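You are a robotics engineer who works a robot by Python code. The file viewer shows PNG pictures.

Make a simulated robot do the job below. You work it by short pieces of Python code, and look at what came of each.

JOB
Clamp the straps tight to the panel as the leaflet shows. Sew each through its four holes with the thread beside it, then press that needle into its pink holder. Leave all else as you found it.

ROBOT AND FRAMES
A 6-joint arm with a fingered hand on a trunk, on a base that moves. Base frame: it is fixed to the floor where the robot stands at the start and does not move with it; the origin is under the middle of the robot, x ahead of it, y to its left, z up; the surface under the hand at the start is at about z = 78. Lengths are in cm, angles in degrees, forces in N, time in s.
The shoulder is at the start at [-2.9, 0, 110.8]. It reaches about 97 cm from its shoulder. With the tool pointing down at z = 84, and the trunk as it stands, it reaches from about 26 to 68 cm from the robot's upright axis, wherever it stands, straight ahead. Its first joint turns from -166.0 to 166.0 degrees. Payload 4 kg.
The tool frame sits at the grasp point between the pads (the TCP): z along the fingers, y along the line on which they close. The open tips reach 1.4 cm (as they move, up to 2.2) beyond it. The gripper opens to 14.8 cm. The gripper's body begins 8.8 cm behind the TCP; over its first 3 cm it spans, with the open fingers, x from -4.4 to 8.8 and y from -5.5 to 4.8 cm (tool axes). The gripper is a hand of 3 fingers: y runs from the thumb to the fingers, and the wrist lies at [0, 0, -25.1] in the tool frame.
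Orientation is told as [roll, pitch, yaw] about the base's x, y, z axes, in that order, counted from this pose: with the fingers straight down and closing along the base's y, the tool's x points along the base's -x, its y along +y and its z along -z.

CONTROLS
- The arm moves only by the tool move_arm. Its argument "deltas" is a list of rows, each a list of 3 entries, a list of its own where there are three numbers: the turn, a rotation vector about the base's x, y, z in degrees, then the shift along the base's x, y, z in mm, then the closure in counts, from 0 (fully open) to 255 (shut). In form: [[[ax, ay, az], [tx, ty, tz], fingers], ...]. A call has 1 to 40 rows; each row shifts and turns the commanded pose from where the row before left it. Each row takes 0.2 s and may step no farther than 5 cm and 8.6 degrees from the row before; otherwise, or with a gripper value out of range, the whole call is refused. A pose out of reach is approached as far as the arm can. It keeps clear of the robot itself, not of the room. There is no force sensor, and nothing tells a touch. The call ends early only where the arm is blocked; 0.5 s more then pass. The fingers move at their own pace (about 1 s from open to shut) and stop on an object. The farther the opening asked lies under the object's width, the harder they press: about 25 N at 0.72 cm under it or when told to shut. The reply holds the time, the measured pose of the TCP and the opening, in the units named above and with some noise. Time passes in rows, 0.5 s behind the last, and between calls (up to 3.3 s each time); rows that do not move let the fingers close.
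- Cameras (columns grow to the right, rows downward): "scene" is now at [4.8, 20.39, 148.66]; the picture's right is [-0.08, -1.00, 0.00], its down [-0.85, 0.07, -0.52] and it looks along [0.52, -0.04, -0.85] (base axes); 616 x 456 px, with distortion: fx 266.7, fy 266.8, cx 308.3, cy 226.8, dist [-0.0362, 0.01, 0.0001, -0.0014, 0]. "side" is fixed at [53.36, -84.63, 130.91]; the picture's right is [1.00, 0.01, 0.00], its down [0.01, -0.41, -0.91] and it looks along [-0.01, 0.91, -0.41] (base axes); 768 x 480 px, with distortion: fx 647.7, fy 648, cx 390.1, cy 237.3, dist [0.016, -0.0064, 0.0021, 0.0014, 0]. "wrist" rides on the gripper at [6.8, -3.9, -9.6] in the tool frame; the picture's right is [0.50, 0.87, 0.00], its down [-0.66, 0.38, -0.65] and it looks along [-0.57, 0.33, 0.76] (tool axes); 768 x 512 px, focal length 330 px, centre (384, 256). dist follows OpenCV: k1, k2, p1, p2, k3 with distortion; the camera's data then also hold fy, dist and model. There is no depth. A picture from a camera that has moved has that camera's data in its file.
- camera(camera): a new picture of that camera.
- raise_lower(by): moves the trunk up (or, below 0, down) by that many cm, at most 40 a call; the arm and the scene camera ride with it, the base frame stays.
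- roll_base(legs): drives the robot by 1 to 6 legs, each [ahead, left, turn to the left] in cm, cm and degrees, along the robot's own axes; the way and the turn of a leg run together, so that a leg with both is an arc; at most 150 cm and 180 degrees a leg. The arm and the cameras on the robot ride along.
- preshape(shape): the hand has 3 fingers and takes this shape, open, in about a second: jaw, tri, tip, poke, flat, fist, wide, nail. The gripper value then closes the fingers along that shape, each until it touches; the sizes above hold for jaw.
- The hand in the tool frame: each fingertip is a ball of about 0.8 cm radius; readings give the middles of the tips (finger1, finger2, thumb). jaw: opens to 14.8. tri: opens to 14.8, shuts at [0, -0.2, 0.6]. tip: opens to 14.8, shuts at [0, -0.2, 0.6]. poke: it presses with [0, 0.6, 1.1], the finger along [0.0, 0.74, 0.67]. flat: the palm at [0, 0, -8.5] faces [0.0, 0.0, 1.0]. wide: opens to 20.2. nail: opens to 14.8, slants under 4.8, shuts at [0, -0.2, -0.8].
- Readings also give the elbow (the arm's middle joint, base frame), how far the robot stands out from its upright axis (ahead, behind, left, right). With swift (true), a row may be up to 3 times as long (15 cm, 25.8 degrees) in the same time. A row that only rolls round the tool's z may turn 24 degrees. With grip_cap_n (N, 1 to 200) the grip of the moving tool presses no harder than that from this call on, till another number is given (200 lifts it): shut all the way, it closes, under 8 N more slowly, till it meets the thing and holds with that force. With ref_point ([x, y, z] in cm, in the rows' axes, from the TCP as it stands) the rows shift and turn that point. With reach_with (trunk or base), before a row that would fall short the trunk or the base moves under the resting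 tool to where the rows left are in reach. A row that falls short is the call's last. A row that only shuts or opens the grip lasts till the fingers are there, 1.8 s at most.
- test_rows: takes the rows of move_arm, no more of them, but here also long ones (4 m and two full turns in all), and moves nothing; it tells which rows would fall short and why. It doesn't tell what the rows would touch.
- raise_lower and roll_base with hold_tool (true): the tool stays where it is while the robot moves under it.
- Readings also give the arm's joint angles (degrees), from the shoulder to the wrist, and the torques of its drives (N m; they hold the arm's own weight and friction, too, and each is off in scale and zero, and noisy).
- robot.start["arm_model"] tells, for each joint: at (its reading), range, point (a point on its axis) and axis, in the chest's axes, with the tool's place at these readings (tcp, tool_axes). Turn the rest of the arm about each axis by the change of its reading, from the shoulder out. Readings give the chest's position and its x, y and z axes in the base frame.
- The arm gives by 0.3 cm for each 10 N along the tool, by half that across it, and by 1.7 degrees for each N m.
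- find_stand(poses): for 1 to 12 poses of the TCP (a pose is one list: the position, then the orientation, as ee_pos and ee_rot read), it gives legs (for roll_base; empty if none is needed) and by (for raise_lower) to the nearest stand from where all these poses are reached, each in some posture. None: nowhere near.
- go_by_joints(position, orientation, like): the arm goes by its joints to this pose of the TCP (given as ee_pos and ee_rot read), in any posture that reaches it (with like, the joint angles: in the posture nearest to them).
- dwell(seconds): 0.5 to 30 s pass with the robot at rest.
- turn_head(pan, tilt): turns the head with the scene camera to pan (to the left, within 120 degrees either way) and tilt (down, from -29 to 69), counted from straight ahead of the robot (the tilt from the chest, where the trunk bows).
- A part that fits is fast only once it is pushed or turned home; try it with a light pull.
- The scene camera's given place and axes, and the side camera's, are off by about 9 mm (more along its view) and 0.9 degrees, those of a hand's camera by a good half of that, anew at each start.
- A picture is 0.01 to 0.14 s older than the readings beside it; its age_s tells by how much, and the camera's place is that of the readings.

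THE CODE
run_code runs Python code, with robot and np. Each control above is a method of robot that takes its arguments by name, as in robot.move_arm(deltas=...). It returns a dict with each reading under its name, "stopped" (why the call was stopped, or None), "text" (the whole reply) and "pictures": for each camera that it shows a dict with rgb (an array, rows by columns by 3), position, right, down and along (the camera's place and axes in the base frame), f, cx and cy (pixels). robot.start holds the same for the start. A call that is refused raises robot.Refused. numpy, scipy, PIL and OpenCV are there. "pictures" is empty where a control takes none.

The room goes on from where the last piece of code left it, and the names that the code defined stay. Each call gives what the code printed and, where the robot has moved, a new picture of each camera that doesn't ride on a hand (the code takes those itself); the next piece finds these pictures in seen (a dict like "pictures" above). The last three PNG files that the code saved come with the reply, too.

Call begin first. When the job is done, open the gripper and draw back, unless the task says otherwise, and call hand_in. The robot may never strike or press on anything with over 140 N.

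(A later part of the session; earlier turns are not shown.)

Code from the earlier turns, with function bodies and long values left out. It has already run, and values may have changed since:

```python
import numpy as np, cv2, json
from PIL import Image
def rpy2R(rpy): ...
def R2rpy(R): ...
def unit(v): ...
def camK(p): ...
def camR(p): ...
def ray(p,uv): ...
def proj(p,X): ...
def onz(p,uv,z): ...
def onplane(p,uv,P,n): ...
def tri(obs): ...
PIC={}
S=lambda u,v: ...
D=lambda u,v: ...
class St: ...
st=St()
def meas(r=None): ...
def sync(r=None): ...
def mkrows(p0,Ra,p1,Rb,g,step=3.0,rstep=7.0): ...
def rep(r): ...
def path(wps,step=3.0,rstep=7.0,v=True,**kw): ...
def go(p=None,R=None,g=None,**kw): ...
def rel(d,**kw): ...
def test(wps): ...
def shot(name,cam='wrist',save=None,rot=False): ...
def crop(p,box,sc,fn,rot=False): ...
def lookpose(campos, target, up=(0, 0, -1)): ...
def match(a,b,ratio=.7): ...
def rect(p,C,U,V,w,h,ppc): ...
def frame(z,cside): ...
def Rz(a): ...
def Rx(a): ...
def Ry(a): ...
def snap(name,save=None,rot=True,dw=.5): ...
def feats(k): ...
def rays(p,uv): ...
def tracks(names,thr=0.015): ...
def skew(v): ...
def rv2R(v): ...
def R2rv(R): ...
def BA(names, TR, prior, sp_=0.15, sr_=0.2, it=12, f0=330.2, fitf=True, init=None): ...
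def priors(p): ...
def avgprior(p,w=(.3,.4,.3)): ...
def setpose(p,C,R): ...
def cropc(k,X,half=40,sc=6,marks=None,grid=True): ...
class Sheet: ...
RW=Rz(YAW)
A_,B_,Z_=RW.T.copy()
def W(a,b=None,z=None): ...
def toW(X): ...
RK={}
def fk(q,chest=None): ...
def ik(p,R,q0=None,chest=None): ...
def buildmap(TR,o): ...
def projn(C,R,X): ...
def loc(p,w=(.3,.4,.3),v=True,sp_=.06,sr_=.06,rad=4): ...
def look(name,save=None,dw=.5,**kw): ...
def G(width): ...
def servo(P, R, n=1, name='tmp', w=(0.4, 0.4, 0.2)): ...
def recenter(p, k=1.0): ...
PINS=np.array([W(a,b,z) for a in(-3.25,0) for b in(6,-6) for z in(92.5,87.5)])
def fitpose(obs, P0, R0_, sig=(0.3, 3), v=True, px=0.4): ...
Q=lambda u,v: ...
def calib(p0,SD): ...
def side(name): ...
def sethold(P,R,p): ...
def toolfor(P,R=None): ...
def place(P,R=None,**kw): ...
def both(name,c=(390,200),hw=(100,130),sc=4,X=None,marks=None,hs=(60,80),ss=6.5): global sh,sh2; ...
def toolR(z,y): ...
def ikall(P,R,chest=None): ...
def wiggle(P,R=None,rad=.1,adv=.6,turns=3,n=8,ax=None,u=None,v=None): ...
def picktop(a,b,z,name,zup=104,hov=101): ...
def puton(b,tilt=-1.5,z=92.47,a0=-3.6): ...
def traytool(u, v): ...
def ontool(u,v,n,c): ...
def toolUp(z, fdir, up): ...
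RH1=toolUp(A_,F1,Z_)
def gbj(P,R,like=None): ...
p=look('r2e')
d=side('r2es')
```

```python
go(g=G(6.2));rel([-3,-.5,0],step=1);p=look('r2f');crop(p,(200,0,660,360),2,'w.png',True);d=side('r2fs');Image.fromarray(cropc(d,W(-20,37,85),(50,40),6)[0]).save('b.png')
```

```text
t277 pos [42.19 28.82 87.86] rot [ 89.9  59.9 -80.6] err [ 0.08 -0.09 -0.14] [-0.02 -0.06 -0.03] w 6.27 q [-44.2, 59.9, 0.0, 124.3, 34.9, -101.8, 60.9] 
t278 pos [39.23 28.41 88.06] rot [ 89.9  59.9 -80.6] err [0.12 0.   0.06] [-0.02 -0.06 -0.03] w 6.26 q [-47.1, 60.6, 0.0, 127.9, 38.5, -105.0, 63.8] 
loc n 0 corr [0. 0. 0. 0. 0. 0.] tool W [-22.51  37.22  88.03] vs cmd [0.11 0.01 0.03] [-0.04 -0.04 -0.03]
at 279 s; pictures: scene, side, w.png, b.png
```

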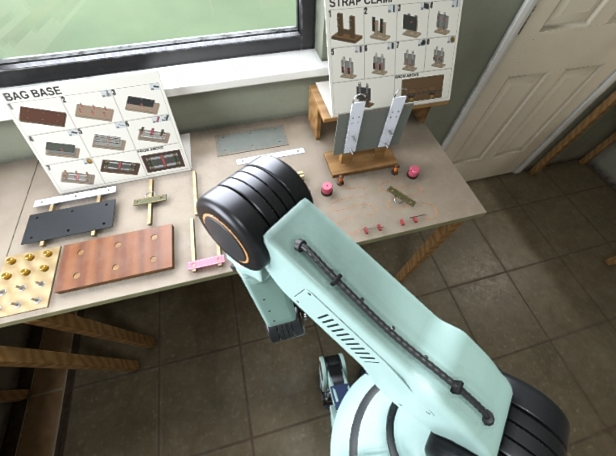

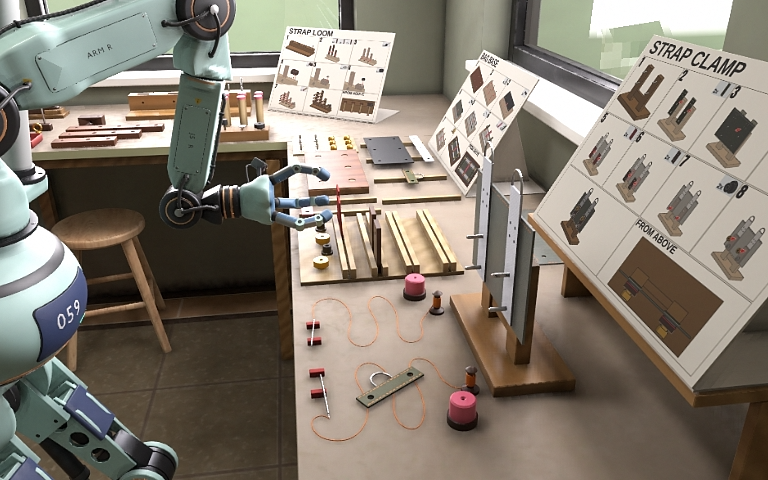

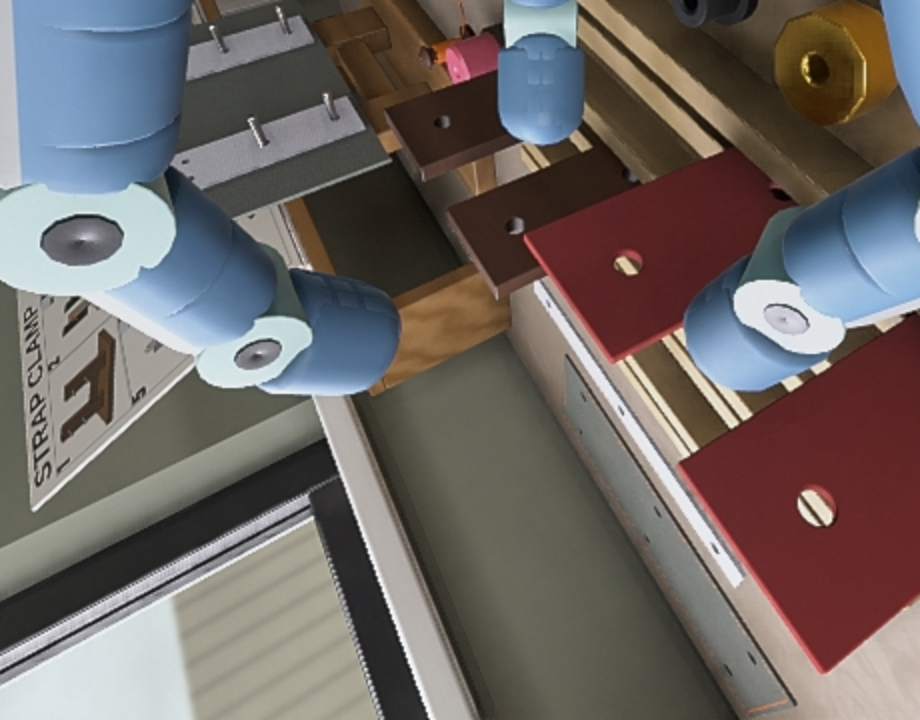

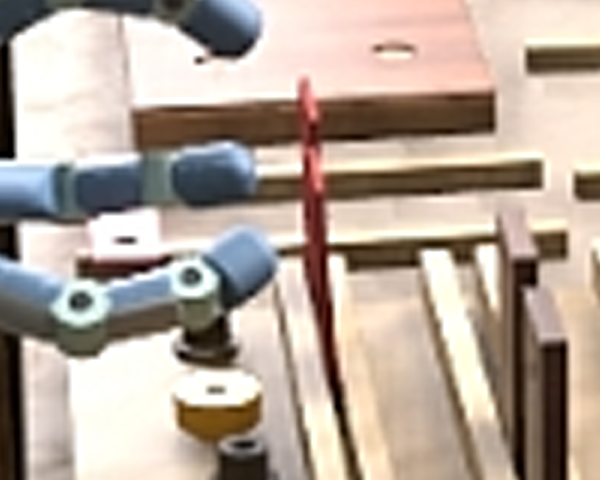

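```python
go(W(-21.5,37.2,85.2));p=look('r2g')
sh=Sheet([cropc(k,W(-19.1,37.2,84.5),(90,70),4) for k in('r2f','r2g')],'a.png')
```

```text
t280 pos [40.37 28.31 85.26] rot [ 90.   59.9 -80.5] err [ 0.15 -0.26  0.06] [-0.01 -0.11 -0.02] w 6.26 q [-45.4, 64.9, 0.0, 123.5, 36.7, -105.1, 63.5] 
loc n 3 corr [ 0.02  0.03 -0.01 -0.01  0.02  0.04] tool W [-21.38  37.12  85.25] vs cmd [ 0.12 -0.08  0.05] [-0.03 -0.05  0.01]
at 280 s; pictures: scene, side, a.png
```

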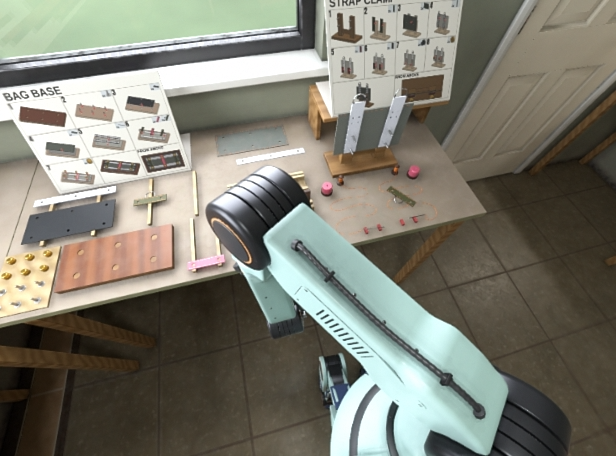

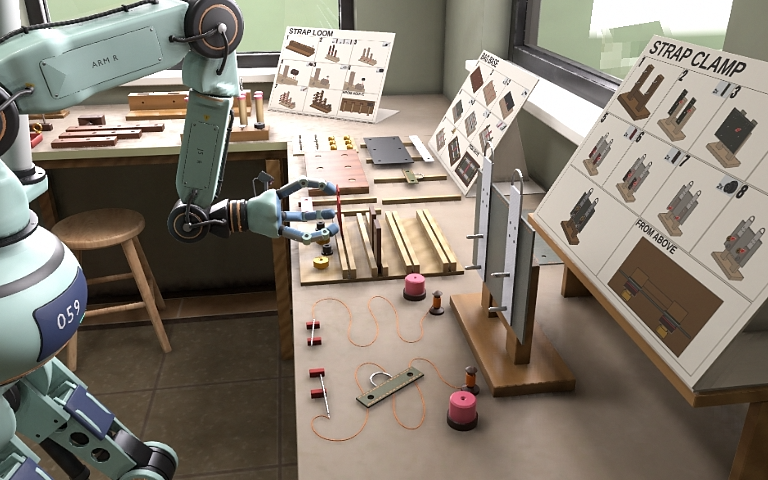

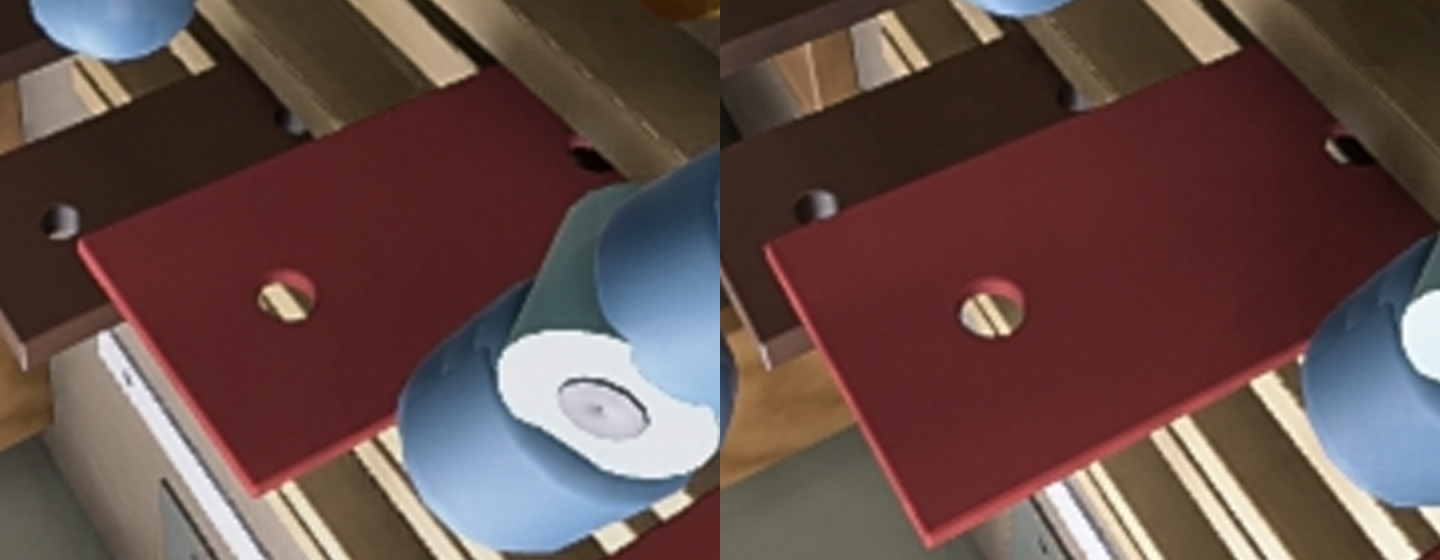

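```python
obs=[((0,-2,1.8),sh(81,237)),((0,2,1.8),sh(256,482)),((0,0,0),sh(287,295)),((0,-2,1.8),sh(769,244)),((0,2,1.8),sh(926,530)),((0,0,0),sh(993,307)),((0,0,-5),sh(592,152)),((0,0,-5),sh(1352,147))]
P,R=fitpose(obs,W(-19.1,37.2,85.5),RW)
for a,b in (((81,237),(769,244)),((256,482),(926,530)),((287,295),(993,307))): print(toW(sh.tri(a,b)[0]))
```

```text
pose W [-19.28  37.1   85.56] rot W [ 0.28 -2.77  2.54] sd [0.06 0.03 0.02 0.25 0.64 1.32] res [0.3, -2.0, 0.2, -1.2, -0.1, -0.9, 0.3, 0.5, -0.3, 0.7, -0.1, 0.7, 0.1, -2.1, -0.5, 0.6]
[-19.45  35.18  87.36]
[-19.7   39.18  87.42]
[-19.41  37.16  85.61]
at 280 s; pictures: none, as the robot has not moved
```

```python
recenter(PIC['r2g'],.8)
Rg=RW@Ry(-2)@RW.T@RH1
go(W(-19.75,37.16,85.15),Rg,step=1);look('r2h')
go(g=G(4.0),grip_cap_n=200);p=look('r2i');print(st.last['fingertips'],st.last['grip_width']);a=cropc(p,(380,210),(150,120),2.4)
rel([0,0,1],step=.3);p=look('r2j');print(st.last['fingertips'],st.last['grip_width']);Sheet([a,cropc(p,(380,210),(150,120),2.4)],'a.png')
```

```text
t281 pos [41.82 28.84 85.04] rot [ 93.8  59.9 -77.1] err [-0.13  0.01 -0.11] [-0.06  0.09  0.06] w 6.26 q [-43.9, 66.0, 0.0, 120.4, 35.0, -105.5, 62.2] 
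loc n 0 corr [0. 0. 0. 0. 0. 0.] tool W [-19.79  37.16  85.07] vs cmd [-0.04  0.   -0.08] [-0.01  0.05  0.  ]
t283 pos [42.03 28.79 85.31] rot [ 94.3  60.1 -76.8] err [ 0.08 -0.04  0.16] [ 0.19 -0.11 -0.07] w 4.55 q [-43.8, 65.7, 0.0, 120.5, 34.9, -105.6, 62.3] 
loc n 4 corr [-0.    0.03  0.05 -0.05 -0.05  0.03] tool W [-19.74  37.19  85.35] vs cmd [0.01 0.03 0.2 ] [ 0.04 -0.16 -0.04]
[[2.18, 1.3, 0.47], [-2.13, 1.67, 0.43], [0.0, -2.93, 0.53]] 4.55
t284 pos [41.91 28.82 86.07] rot [ 93.5  59.9 -77.3] err [-0.04 -0.01 -0.08] [-0.09  0.23  0.12] w 4.54 q [-43.9, 64.3, 0.0, 121.6, 34.9, -105.0, 61.9] 
loc n 4 corr [ 0.02  0.02 -0.02  0.    0.03  0.03] tool W [-19.74  37.2   86.03] vs cmd [ 0.01  0.04 -0.12] [-0.02  0.15  0.03]
[[1.73, 0.94, 0.32], [-2.65, 1.35, 0.38], [-0.02, -2.98, 0.55]] 4.52
at 285 s; pictures: scene, side, a.png
```

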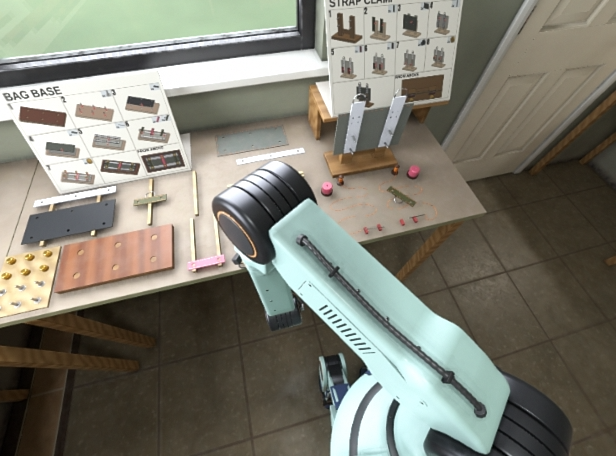

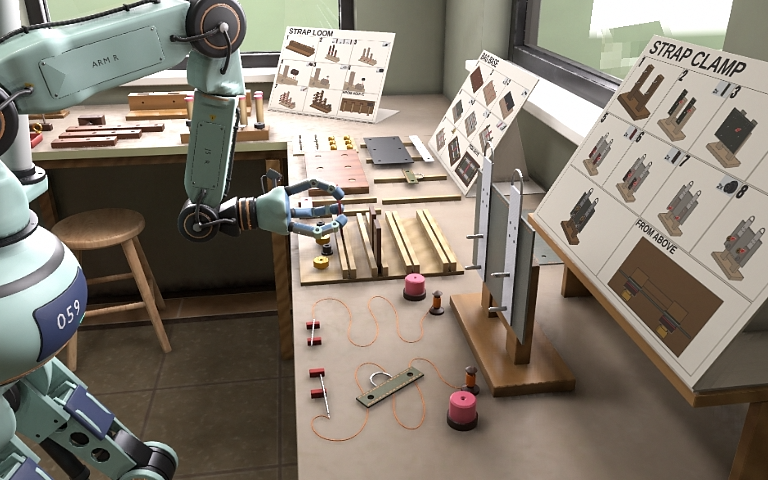

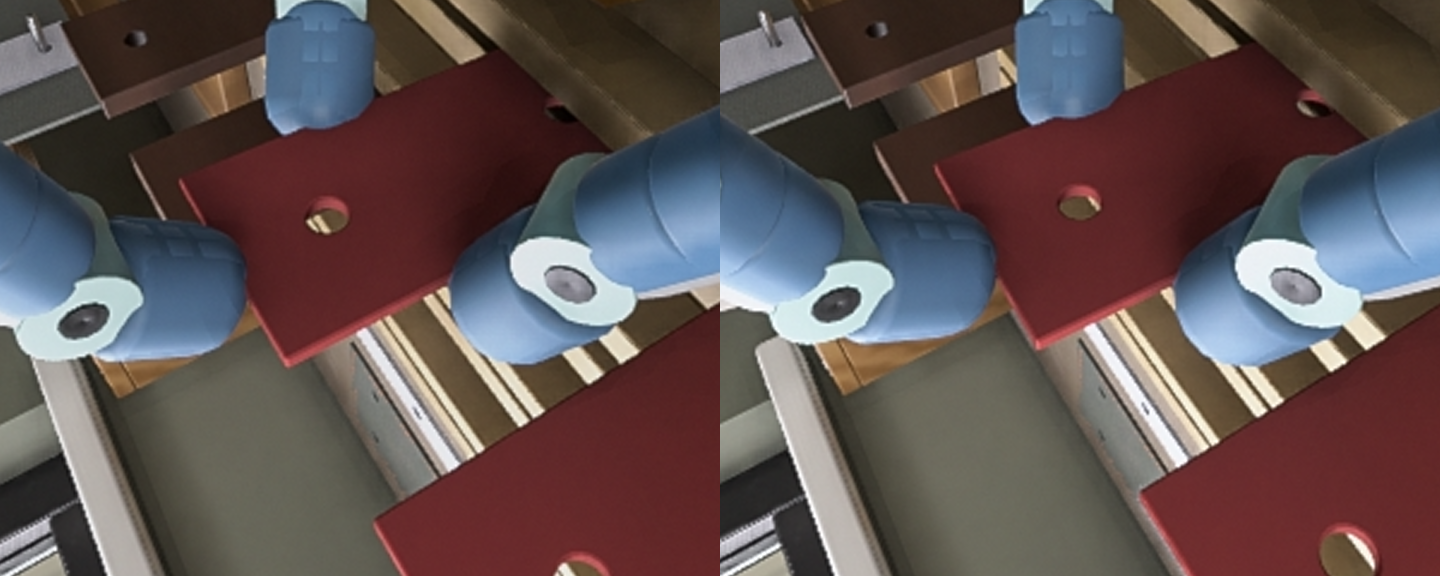

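```python
rel([0,0,.8],step=.3);p=look('r2k');print(st.last['fingertips'],st.last['grip_width']);a=cropc(p,(380,210),(150,120),2.4)
st.last=robot.dwell(seconds=3);p=look('r2l');print(st.last['fingertips'],st.last['grip_width']);Sheet([a,cropc(p,(380,210),(150,120),2.4)],'a.png')
```

```text
t286 pos [42.01 28.92 86.82] rot [ 93.7  60.  -77.2] err [ 0.06  0.09 -0.13] [0.03 0.16 0.05] w 4.5 q [-44.0, 63.1, 0.0, 122.3, 35.0, -104.7, 61.7] 
loc n 2 corr [ 0.01 -0.   -0.03  0.02  0.03  0.01] tool W [-19.65  37.22  86.82] vs cmd [ 0.1   0.06 -0.13] [ 0.05  0.11 -0.  ]
[[1.87, 0.93, 0.42], [-2.65, 1.35, 0.38], [-0.02, -2.98, 0.55]] 4.56
loc n 2 corr [ 0.01  0.01 -0.02  0.01  0.02  0.02] tool W [-19.64  37.23  86.83] vs cmd [ 0.11  0.07 -0.12] [0.03 0.07 0.02]
[[1.87, 0.93, 0.42], [-2.49, 1.25, 0.44], [-0.01, -2.78, 0.36]] 4.56
at 290 s; pictures: scene, side, a.png
```

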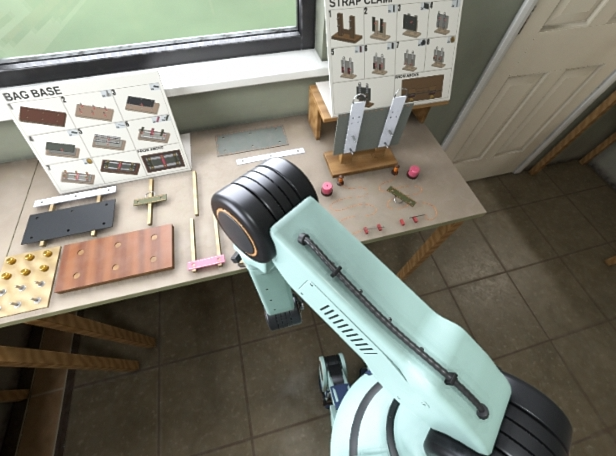

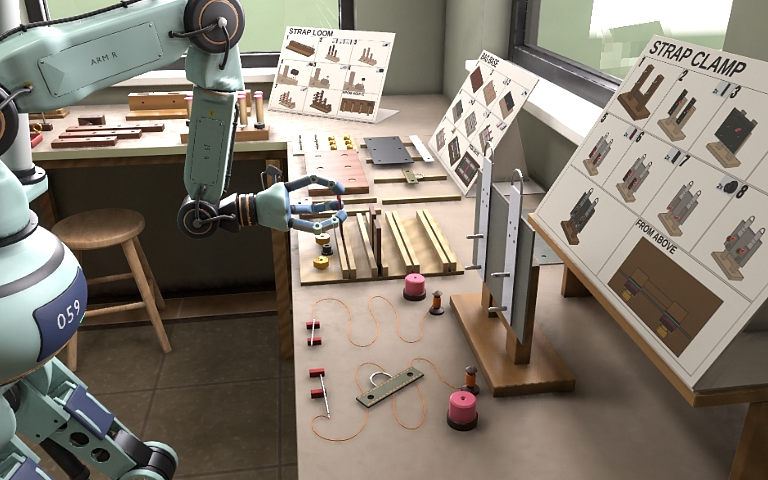

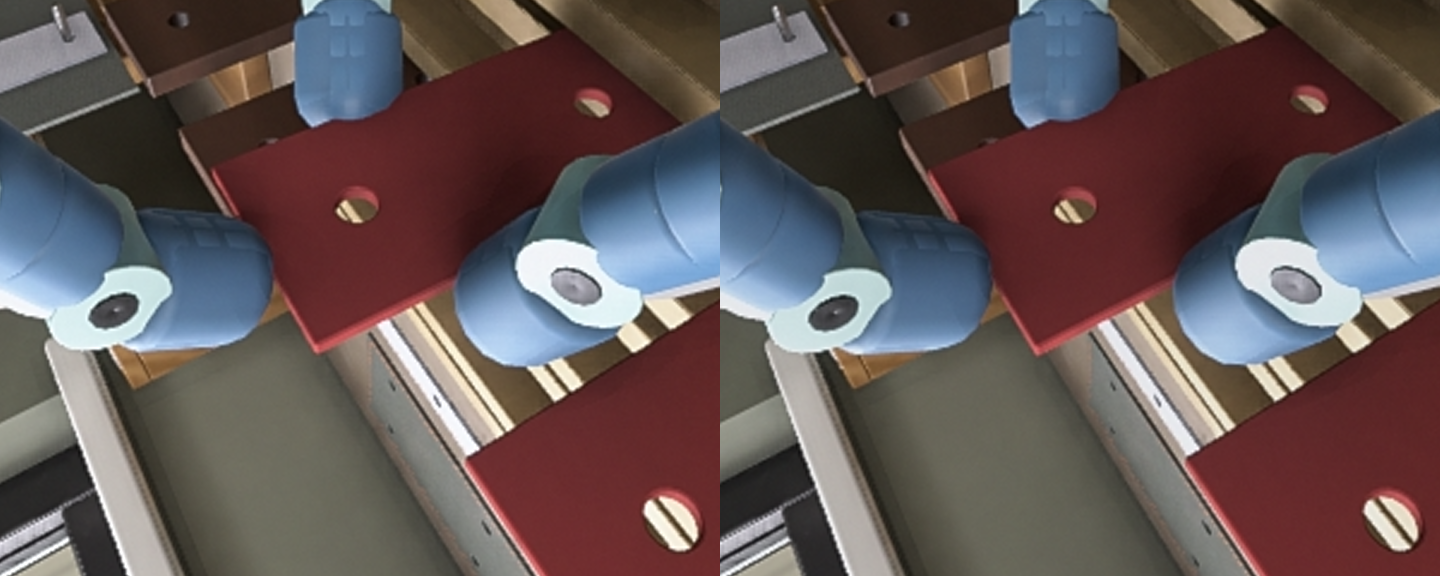

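```python
rel([0,0,2],step=.5,v=False);go(W(-19.75,37.16,96),step=1.5,v=False);p=look('r2m');print(st.last['fingertips'],st.last['grip_width'])
path([(W(-16,20,96),None),(W(-12,0,95),None),(W(-8,-6,92.6),RH1)],step=2,v=False)
go(W(-5.6,-6,92.6),step=1);p=both('r2n',c=(380,215),hw=(130,110),sc=3.5,marks=PINS,X=W(-4,-6,91),hs=(45,60),ss=7);print(st.last['fingertips'],st.last['grip_width'])
```

```text
loc n 0 corr [0. 0. 0. 0. 0. 0.] tool W [-19.79  37.2   95.9 ] vs cmd [-0.04  0.04 -0.1 ] [-0.04  0.06  0.01]
[[1.89, 1.04, 0.35], [-2.48, 1.45, 0.38], [-0.01, -2.78, 0.36]] 4.57
t299 pos [ 63.16 -11.29  92.49] rot [ 90.2  60.2 -80.6] err [ 0.09  0.1  -0.11] [ 0.21 -0.07 -0.32] w 4.58 q [18.7, 53.5, 0.0, 106.1, -28.2, -80.4, 68.4] 
loc n 5 corr [ 0.03 -0.02 -0.07  0.02  0.05 -0.  ] tool W [-5.56 -5.93 92.43] vs cmd [ 0.04  0.07 -0.17] [ 0.13 -0.04 -0.25]
[[1.92, 1.09, 0.4], [-2.48, 1.45, 0.38], [-0.01, -2.78, 0.36]] 4.58
at 300 s; pictures: scene, side, a.png
```

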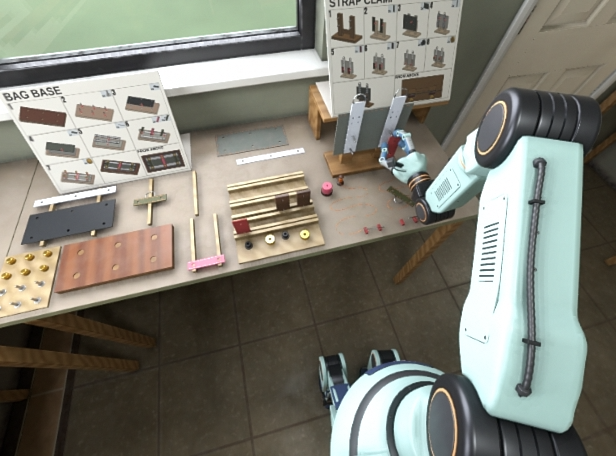

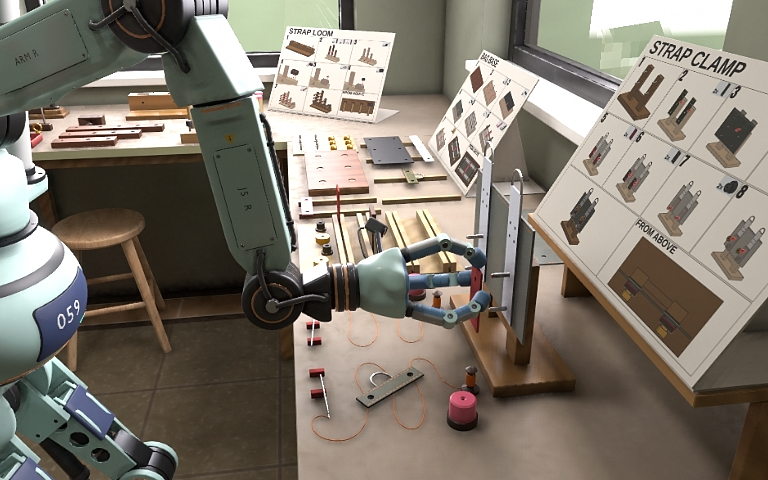

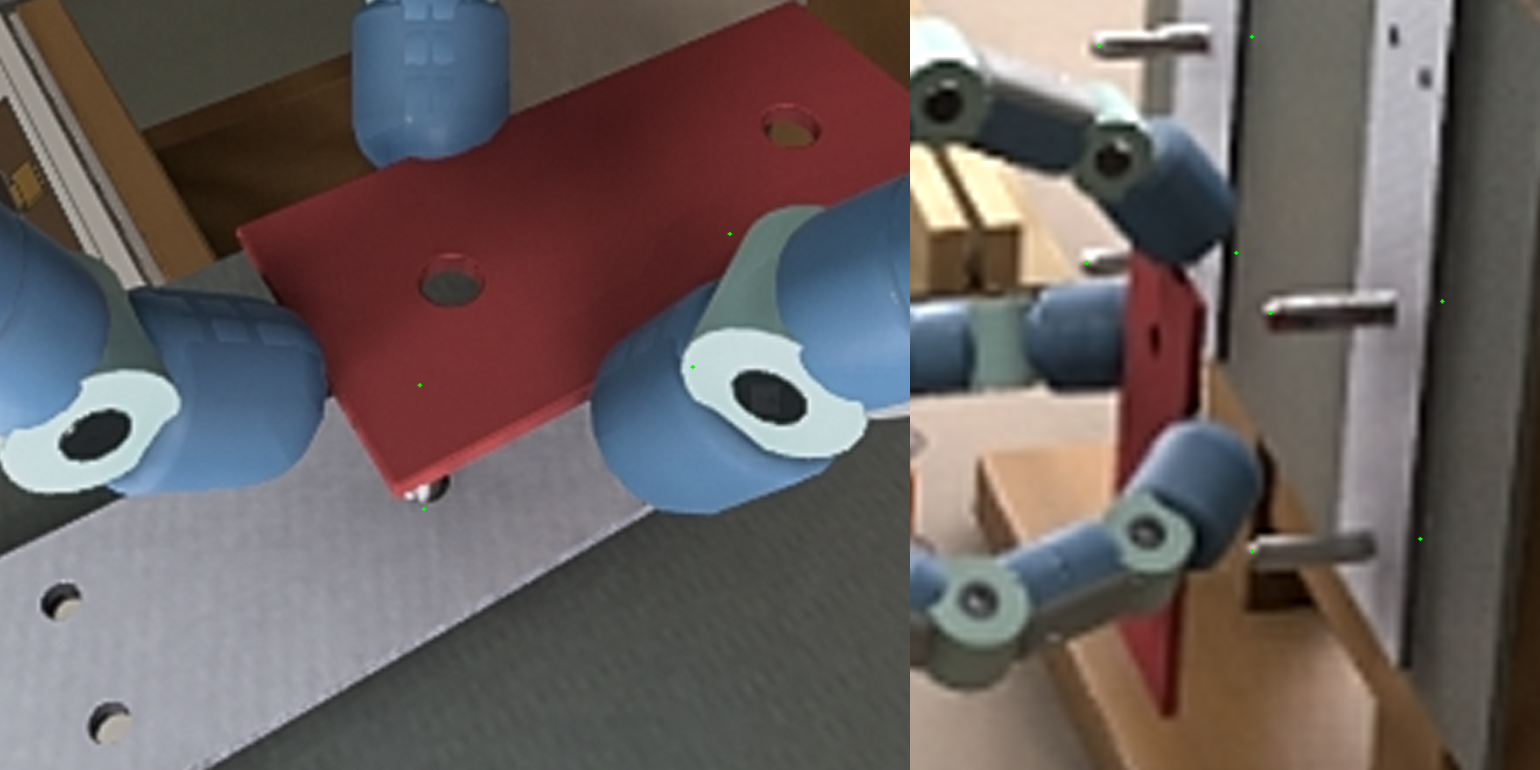

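```python
obs=[((0,-2,1.85),sh(243,233)),((0,2,1.85),sh(398,485)),((0,-2,-6.85),sh(793,3)),((0,0,0),sh(451,279)),((0,0,-5),sh(791,125)),((0,0,0),sh(1155,338)),((0,-2,-6.85),sh(1166,714))]
P,R=fitpose(obs,W(-5.5,-6,92.3),RW,sig=(.5,8));sethold(P,R,PIC['r2n'])
place(W(-4.2,-6,92.5));p=both('r2o',c=(380,215),hw=(130,110),sc=3.5,marks=PINS,X=W(-4,-6,91),hs=(45,60),ss=7);print(st.last['fingertips'],st.last['grip_width'])
```

```text
pose W [-5.29 -5.82 92.1 ] rot W [-0.22 -0.35  2.82] sd [0.05 0.02 0.02 0.15 0.29 0.49] res [2.8, -0.0, 0.1, 0.1, -0.1, 0.2, -1.1, -0.0, -0.1, 0.0, 0.3, -0.4, 1.0, 0.2]
t300 pos [ 64.09 -11.37  93.01] rot [ 89.2  60.3 -84.1] err [-0.08  0.    0.  ] [ 0.08  0.05 -0.14] w 4.56 q [17.1, 52.7, 0.0, 105.6, -24.1, -78.1, 68.1] 
loc n 3 corr [ 0.03  0.02 -0.04  0.    0.03  0.02] tool W [-4.51 -6.15 92.92] vs cmd [ 0.    0.02 -0.09] [ 0.09  0.05 -0.09]
[[1.92, 1.09, 0.4], [-2.48, 1.45, 0.38], [-0.01, -2.78, 0.36]] 4.57
at 301 s; pictures: scene, side, a.png
```

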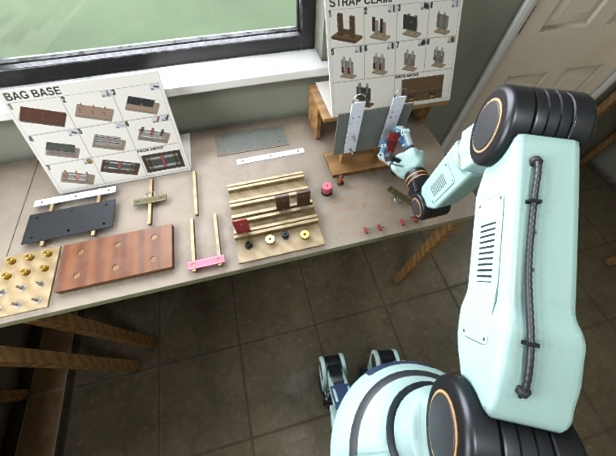

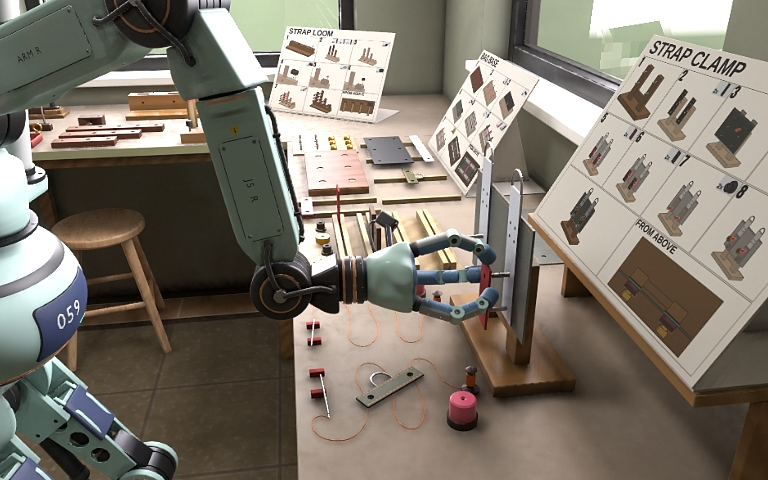

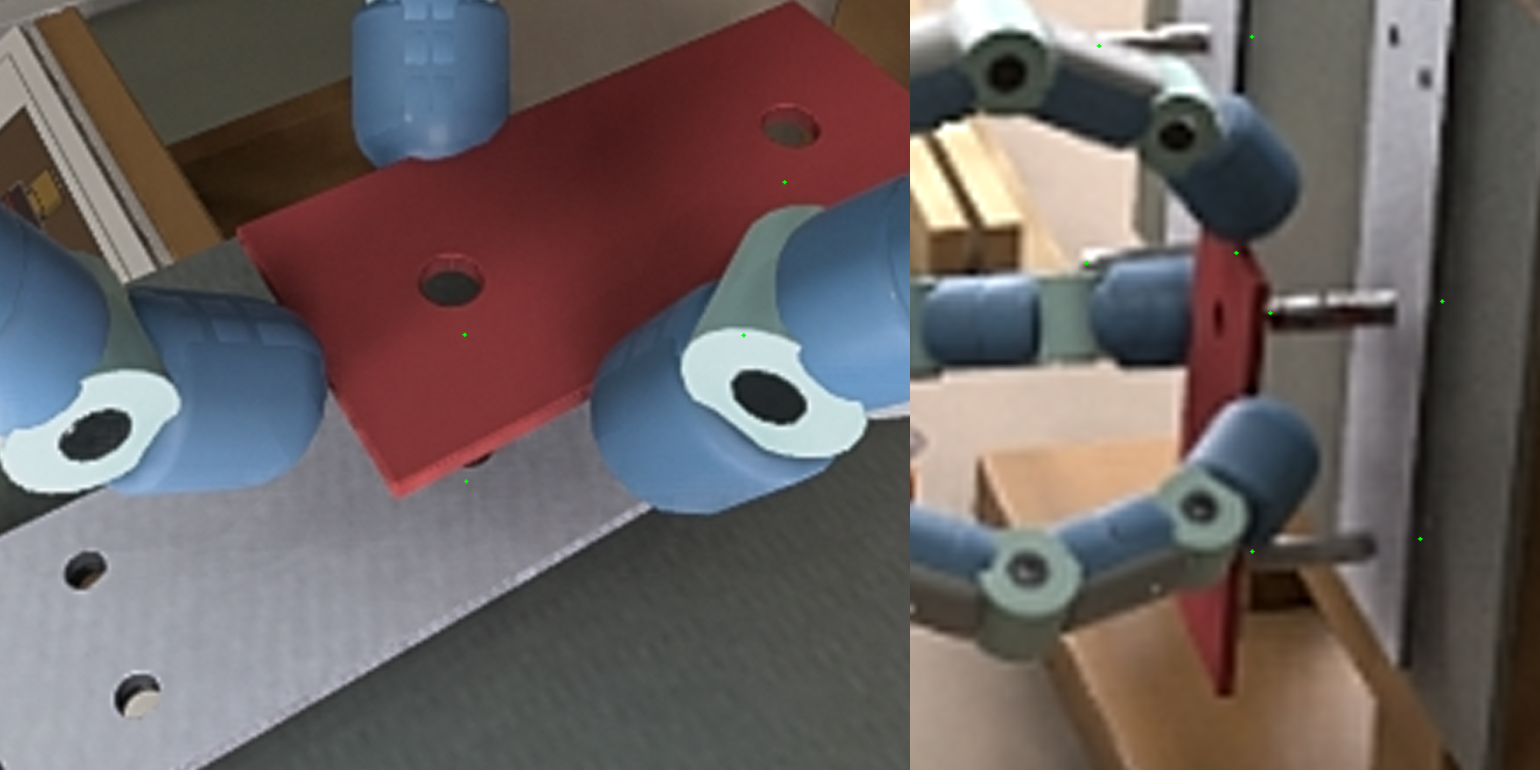

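```python
for q in ((85,570),(137,695)): print(toW(onplane(*sh(*q),W(-.85,0,0),A_)))
obs=[((0,-1.9,1.85),sh(243,232)),((0,2,1.85),sh(398,485)),((0,-2,-6.85),sh(793,3)),((0,0,0),sh(451,279)),((0,0,-5),sh(791,125)),((0,0,0),sh(1219,316)),((0,-2,-6.85),sh(1221,693))]
P,R=fitpose(obs[1:],W(-4.2,-6,92.5),RW,sig=(.5,8))
place(W(-3.7,-6,92.5),v=False);wiggle(W(-3.7,-6,92.5),rad=.08,adv=.6);p=both('r2p',c=(380,215),hw=(130,110),sc=3,marks=PINS,X=W(-4,-6,91),hs=(40,60),ss=6);print(st.last['fingertips'],st.last['grip_width'])
```

```text
[-0.85 -6.91 97.49]
[-0.85 -5.08 97.48]
pose W [-4.24 -6.05 92.59] rot W [-0.04  0.07  0.09] sd [0.04 0.02 0.02 0.18 0.4  0.99] res [0.4, -0.0, 0.0, 0.2, -0.9, -0.0, -0.0, -0.0, -0.1, -0.5, 0.6, 0.2]
t307 pos [ 65.36 -11.12  92.99] rot [ 89.1  60.3 -84.2] err [ 0.11  0.07 -0.02] [ 0.08  0.1  -0.15] w 4.55 q [16.4, 53.2, 0.0, 103.4, -23.6, -76.4, 68.5] 
loc n 2 corr [ 0.01  0.01 -0.02  0.    0.01  0.01] tool W [-3.28 -6.1  92.94] vs cmd [ 0.13  0.07 -0.07] [ 0.05  0.04 -0.03]
[[1.82, 0.98, 0.45], [-2.47, 1.26, 0.43], [-0.01, -2.78, 0.36]] 4.55
at 307 s; pictures: scene, side, a.png
```

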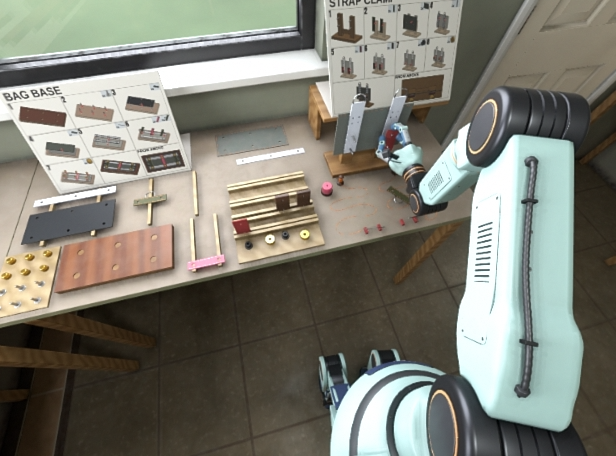

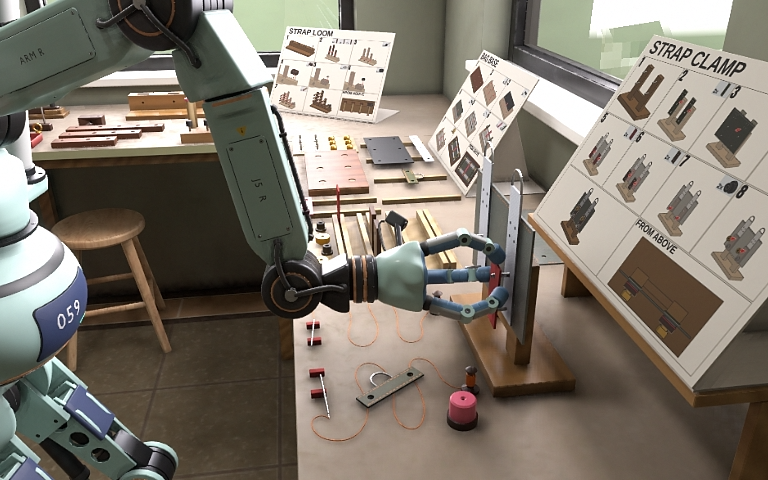

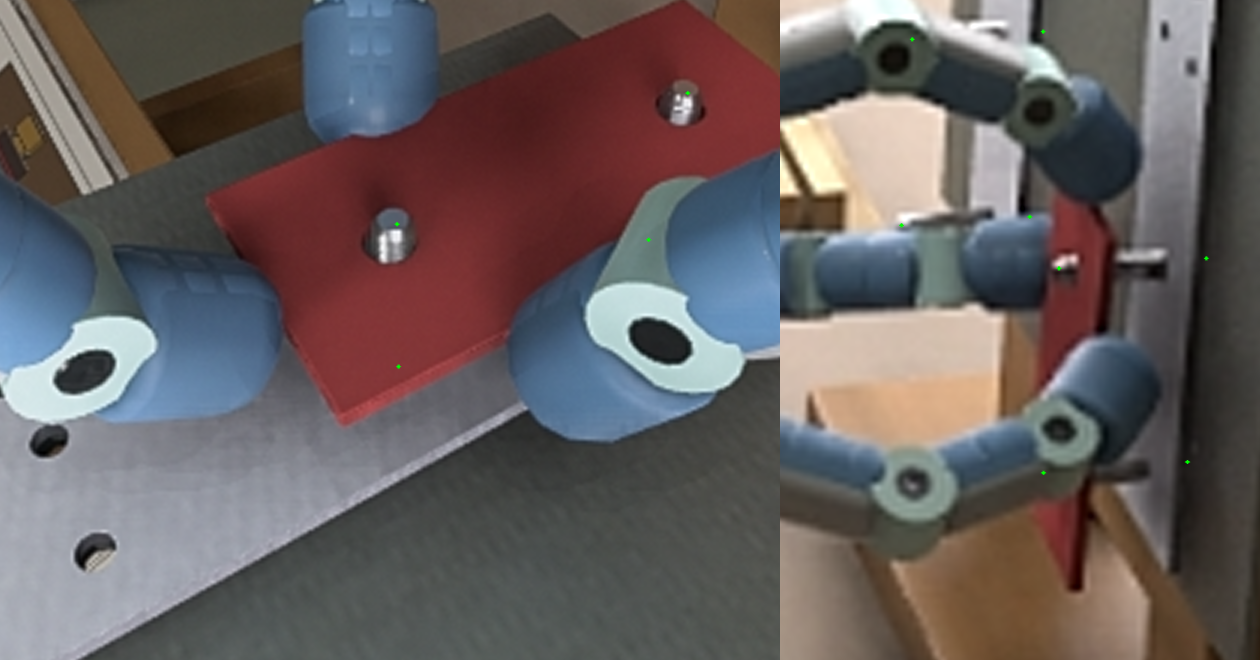

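```python
place(W(-2.1,-6,92.5),step=.25,v=False);go(g=G(5.8),v=False);rel(-2.5*A_,v=False);p=look('r2q');recenter(p,.8)
go(W(-5,-6,89.6),RH1,G(.3),v=False);st.last=robot.dwell(seconds=.5)
go(W(-2.45,-6,89.6),step=.4);p=both('r2r',c=(380,215),hw=(130,110),sc=3,marks=PINS,X=W(-3,-6,91),hs=(40,60),ss=6);Image.open('a.png').save('b.png')
go(W(-7,-6,91),v=False);p=both('r2s',c=(380,215),hw=(130,110),sc=3,marks=PINS,X=W(-3,-6,91),hs=(40,60),ss=6)
```

```text
loc n 6 corr [ 0.03  0.03 -0.03 -0.01  0.02  0.02] tool W [-4.8  -6.05 92.92] vs cmd [ 0.11  0.11 -0.09] [ 0.08  0.03 -0.06]
t314 pos [ 65.39 -11.15  89.55] rot [ 91.2  60.2 -79.4] err [-0.78 -0.28 -0.05] [ 0.3  -0.55  0.01] w 0.67 q [17.3, 59.1, 0.0, 98.5, -27.3, -78.9, 69.0] 
loc n 0 corr [0. 0. 0. 0. 0. 0.] tool W [-2.97 -6.04 89.71] vs cmd [-0.52 -0.04  0.11] [ 0.19 -0.58  0.02]
loc n 6 corr [ 0.01 -0.01 -0.02  0.01  0.02 -0.01] tool W [-6.97 -6.11 90.87] vs cmd [ 0.03 -0.11 -0.13] [0.18 0.03 0.02]
at 316 s; pictures: scene, side, b.png, a.png
```

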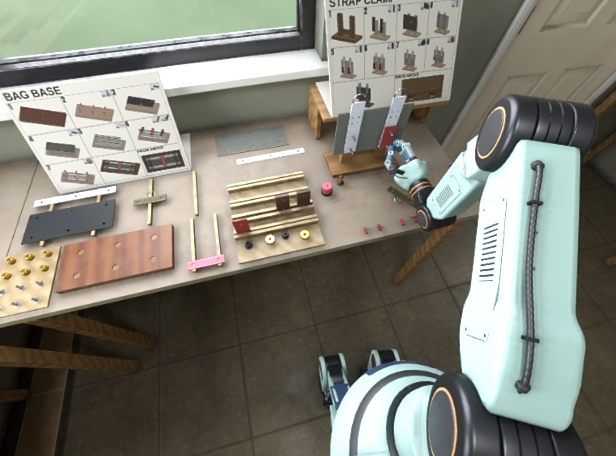

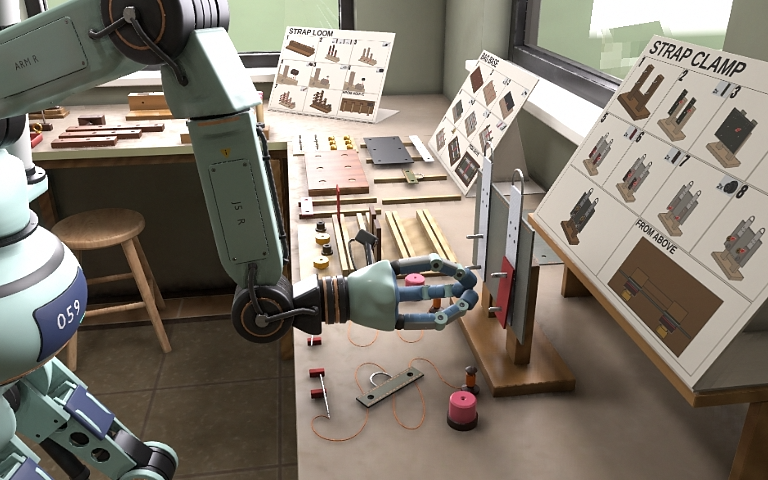

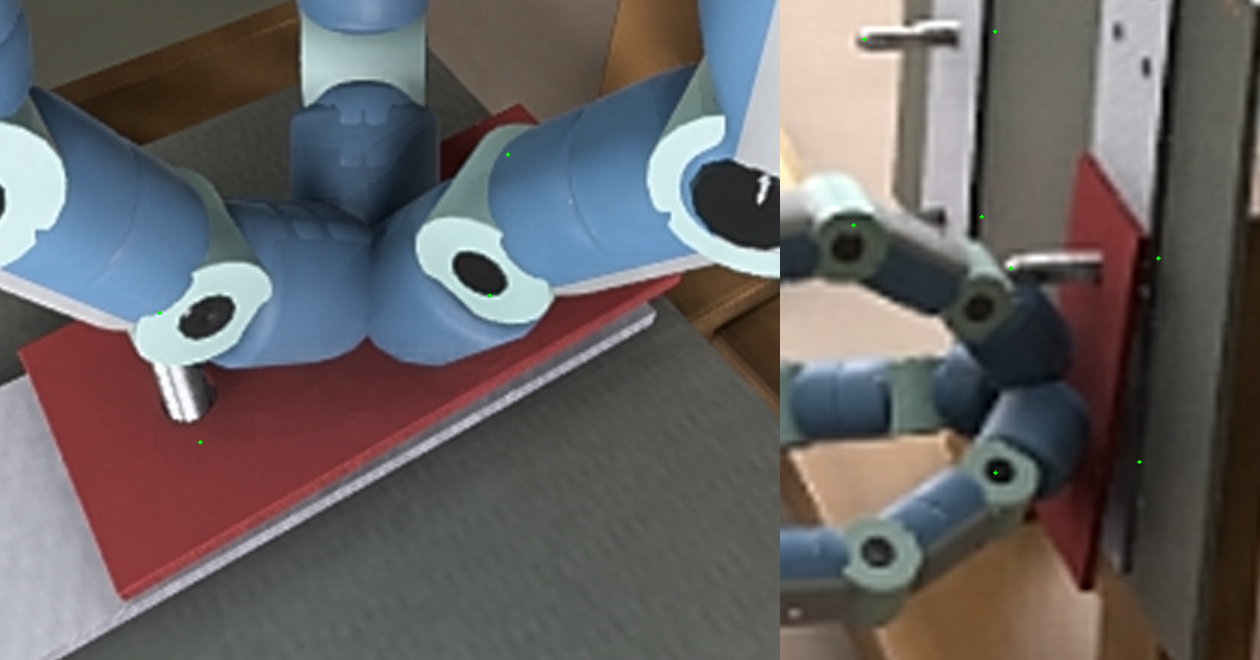

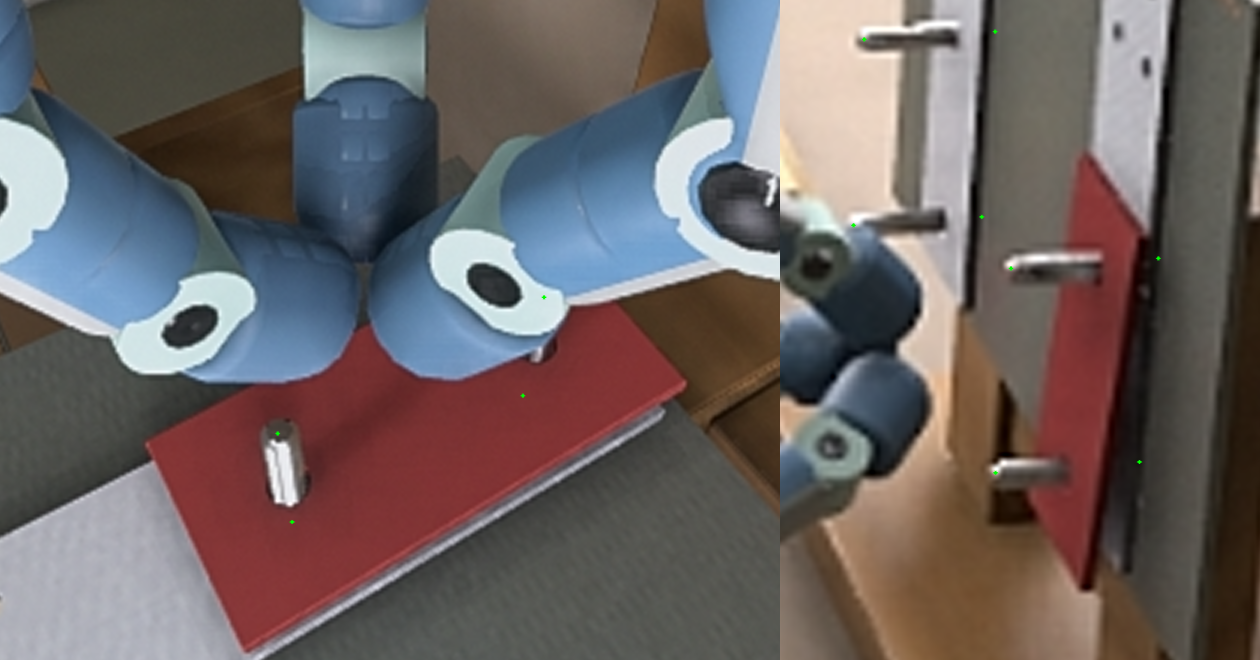

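```python
def ringpush(b,z,a,w=1.2,R=None):
    go(W(a-3,b,z),RH1 if R is None else R,G(w),v=False);st.last=robot.dwell(seconds=.5);go(W(a-1,b,z),step=1,v=False);go(W(a,b,z),step=.3)
ringpush(-6,87.5,-2.55);p=both('r2t',c=(380,215),hw=(130,110),sc=2.5,marks=PINS,X=W(-3,-6,91),hs=(40,60),ss=5)
path([(W(-8,-6,89),None),(W(-14,0,96),None),(W(-20,30,97),None),(W(-22.5,43.46,93),None,G(6.0)),(W(-22,43.46,85.2),None)],v=False)
p=look('r1a');recenter(p,.8)
Image.fromarray(cropc(p,W(-19.1,43.5,84.5),(100,80),4,marks=W(np.array([[-19.1,43.46,85.55],[-19.1,41.5,87.35],[-19.1,45.43,87.35]])))[0]).save('b.png')
```

```text
t320 pos [ 65.93 -11.    87.47] rot [ 89.9  60.3 -80.4] err [-0.14 -0.12 -0.03] [0.29 0.1  0.14] w 1.24 q [17.0, 61.8, 0.0, 96.0, -27.1, -78.5, 68.8] 
loc n 0 corr [0. 0. 0. 0. 0. 0.] tool W [-2.63 -6.02 87.49] vs cmd [-0.08 -0.02 -0.01] [0.21 0.03 0.05]
loc n 0 corr [0. 0. 0. 0. 0. 0.] tool W [-21.98  43.38  85.13] vs cmd [ 0.02 -0.08 -0.07] [ 0.13 -0.03  0.02]
at 326 s; pictures: scene, side, a.png, b.png
```

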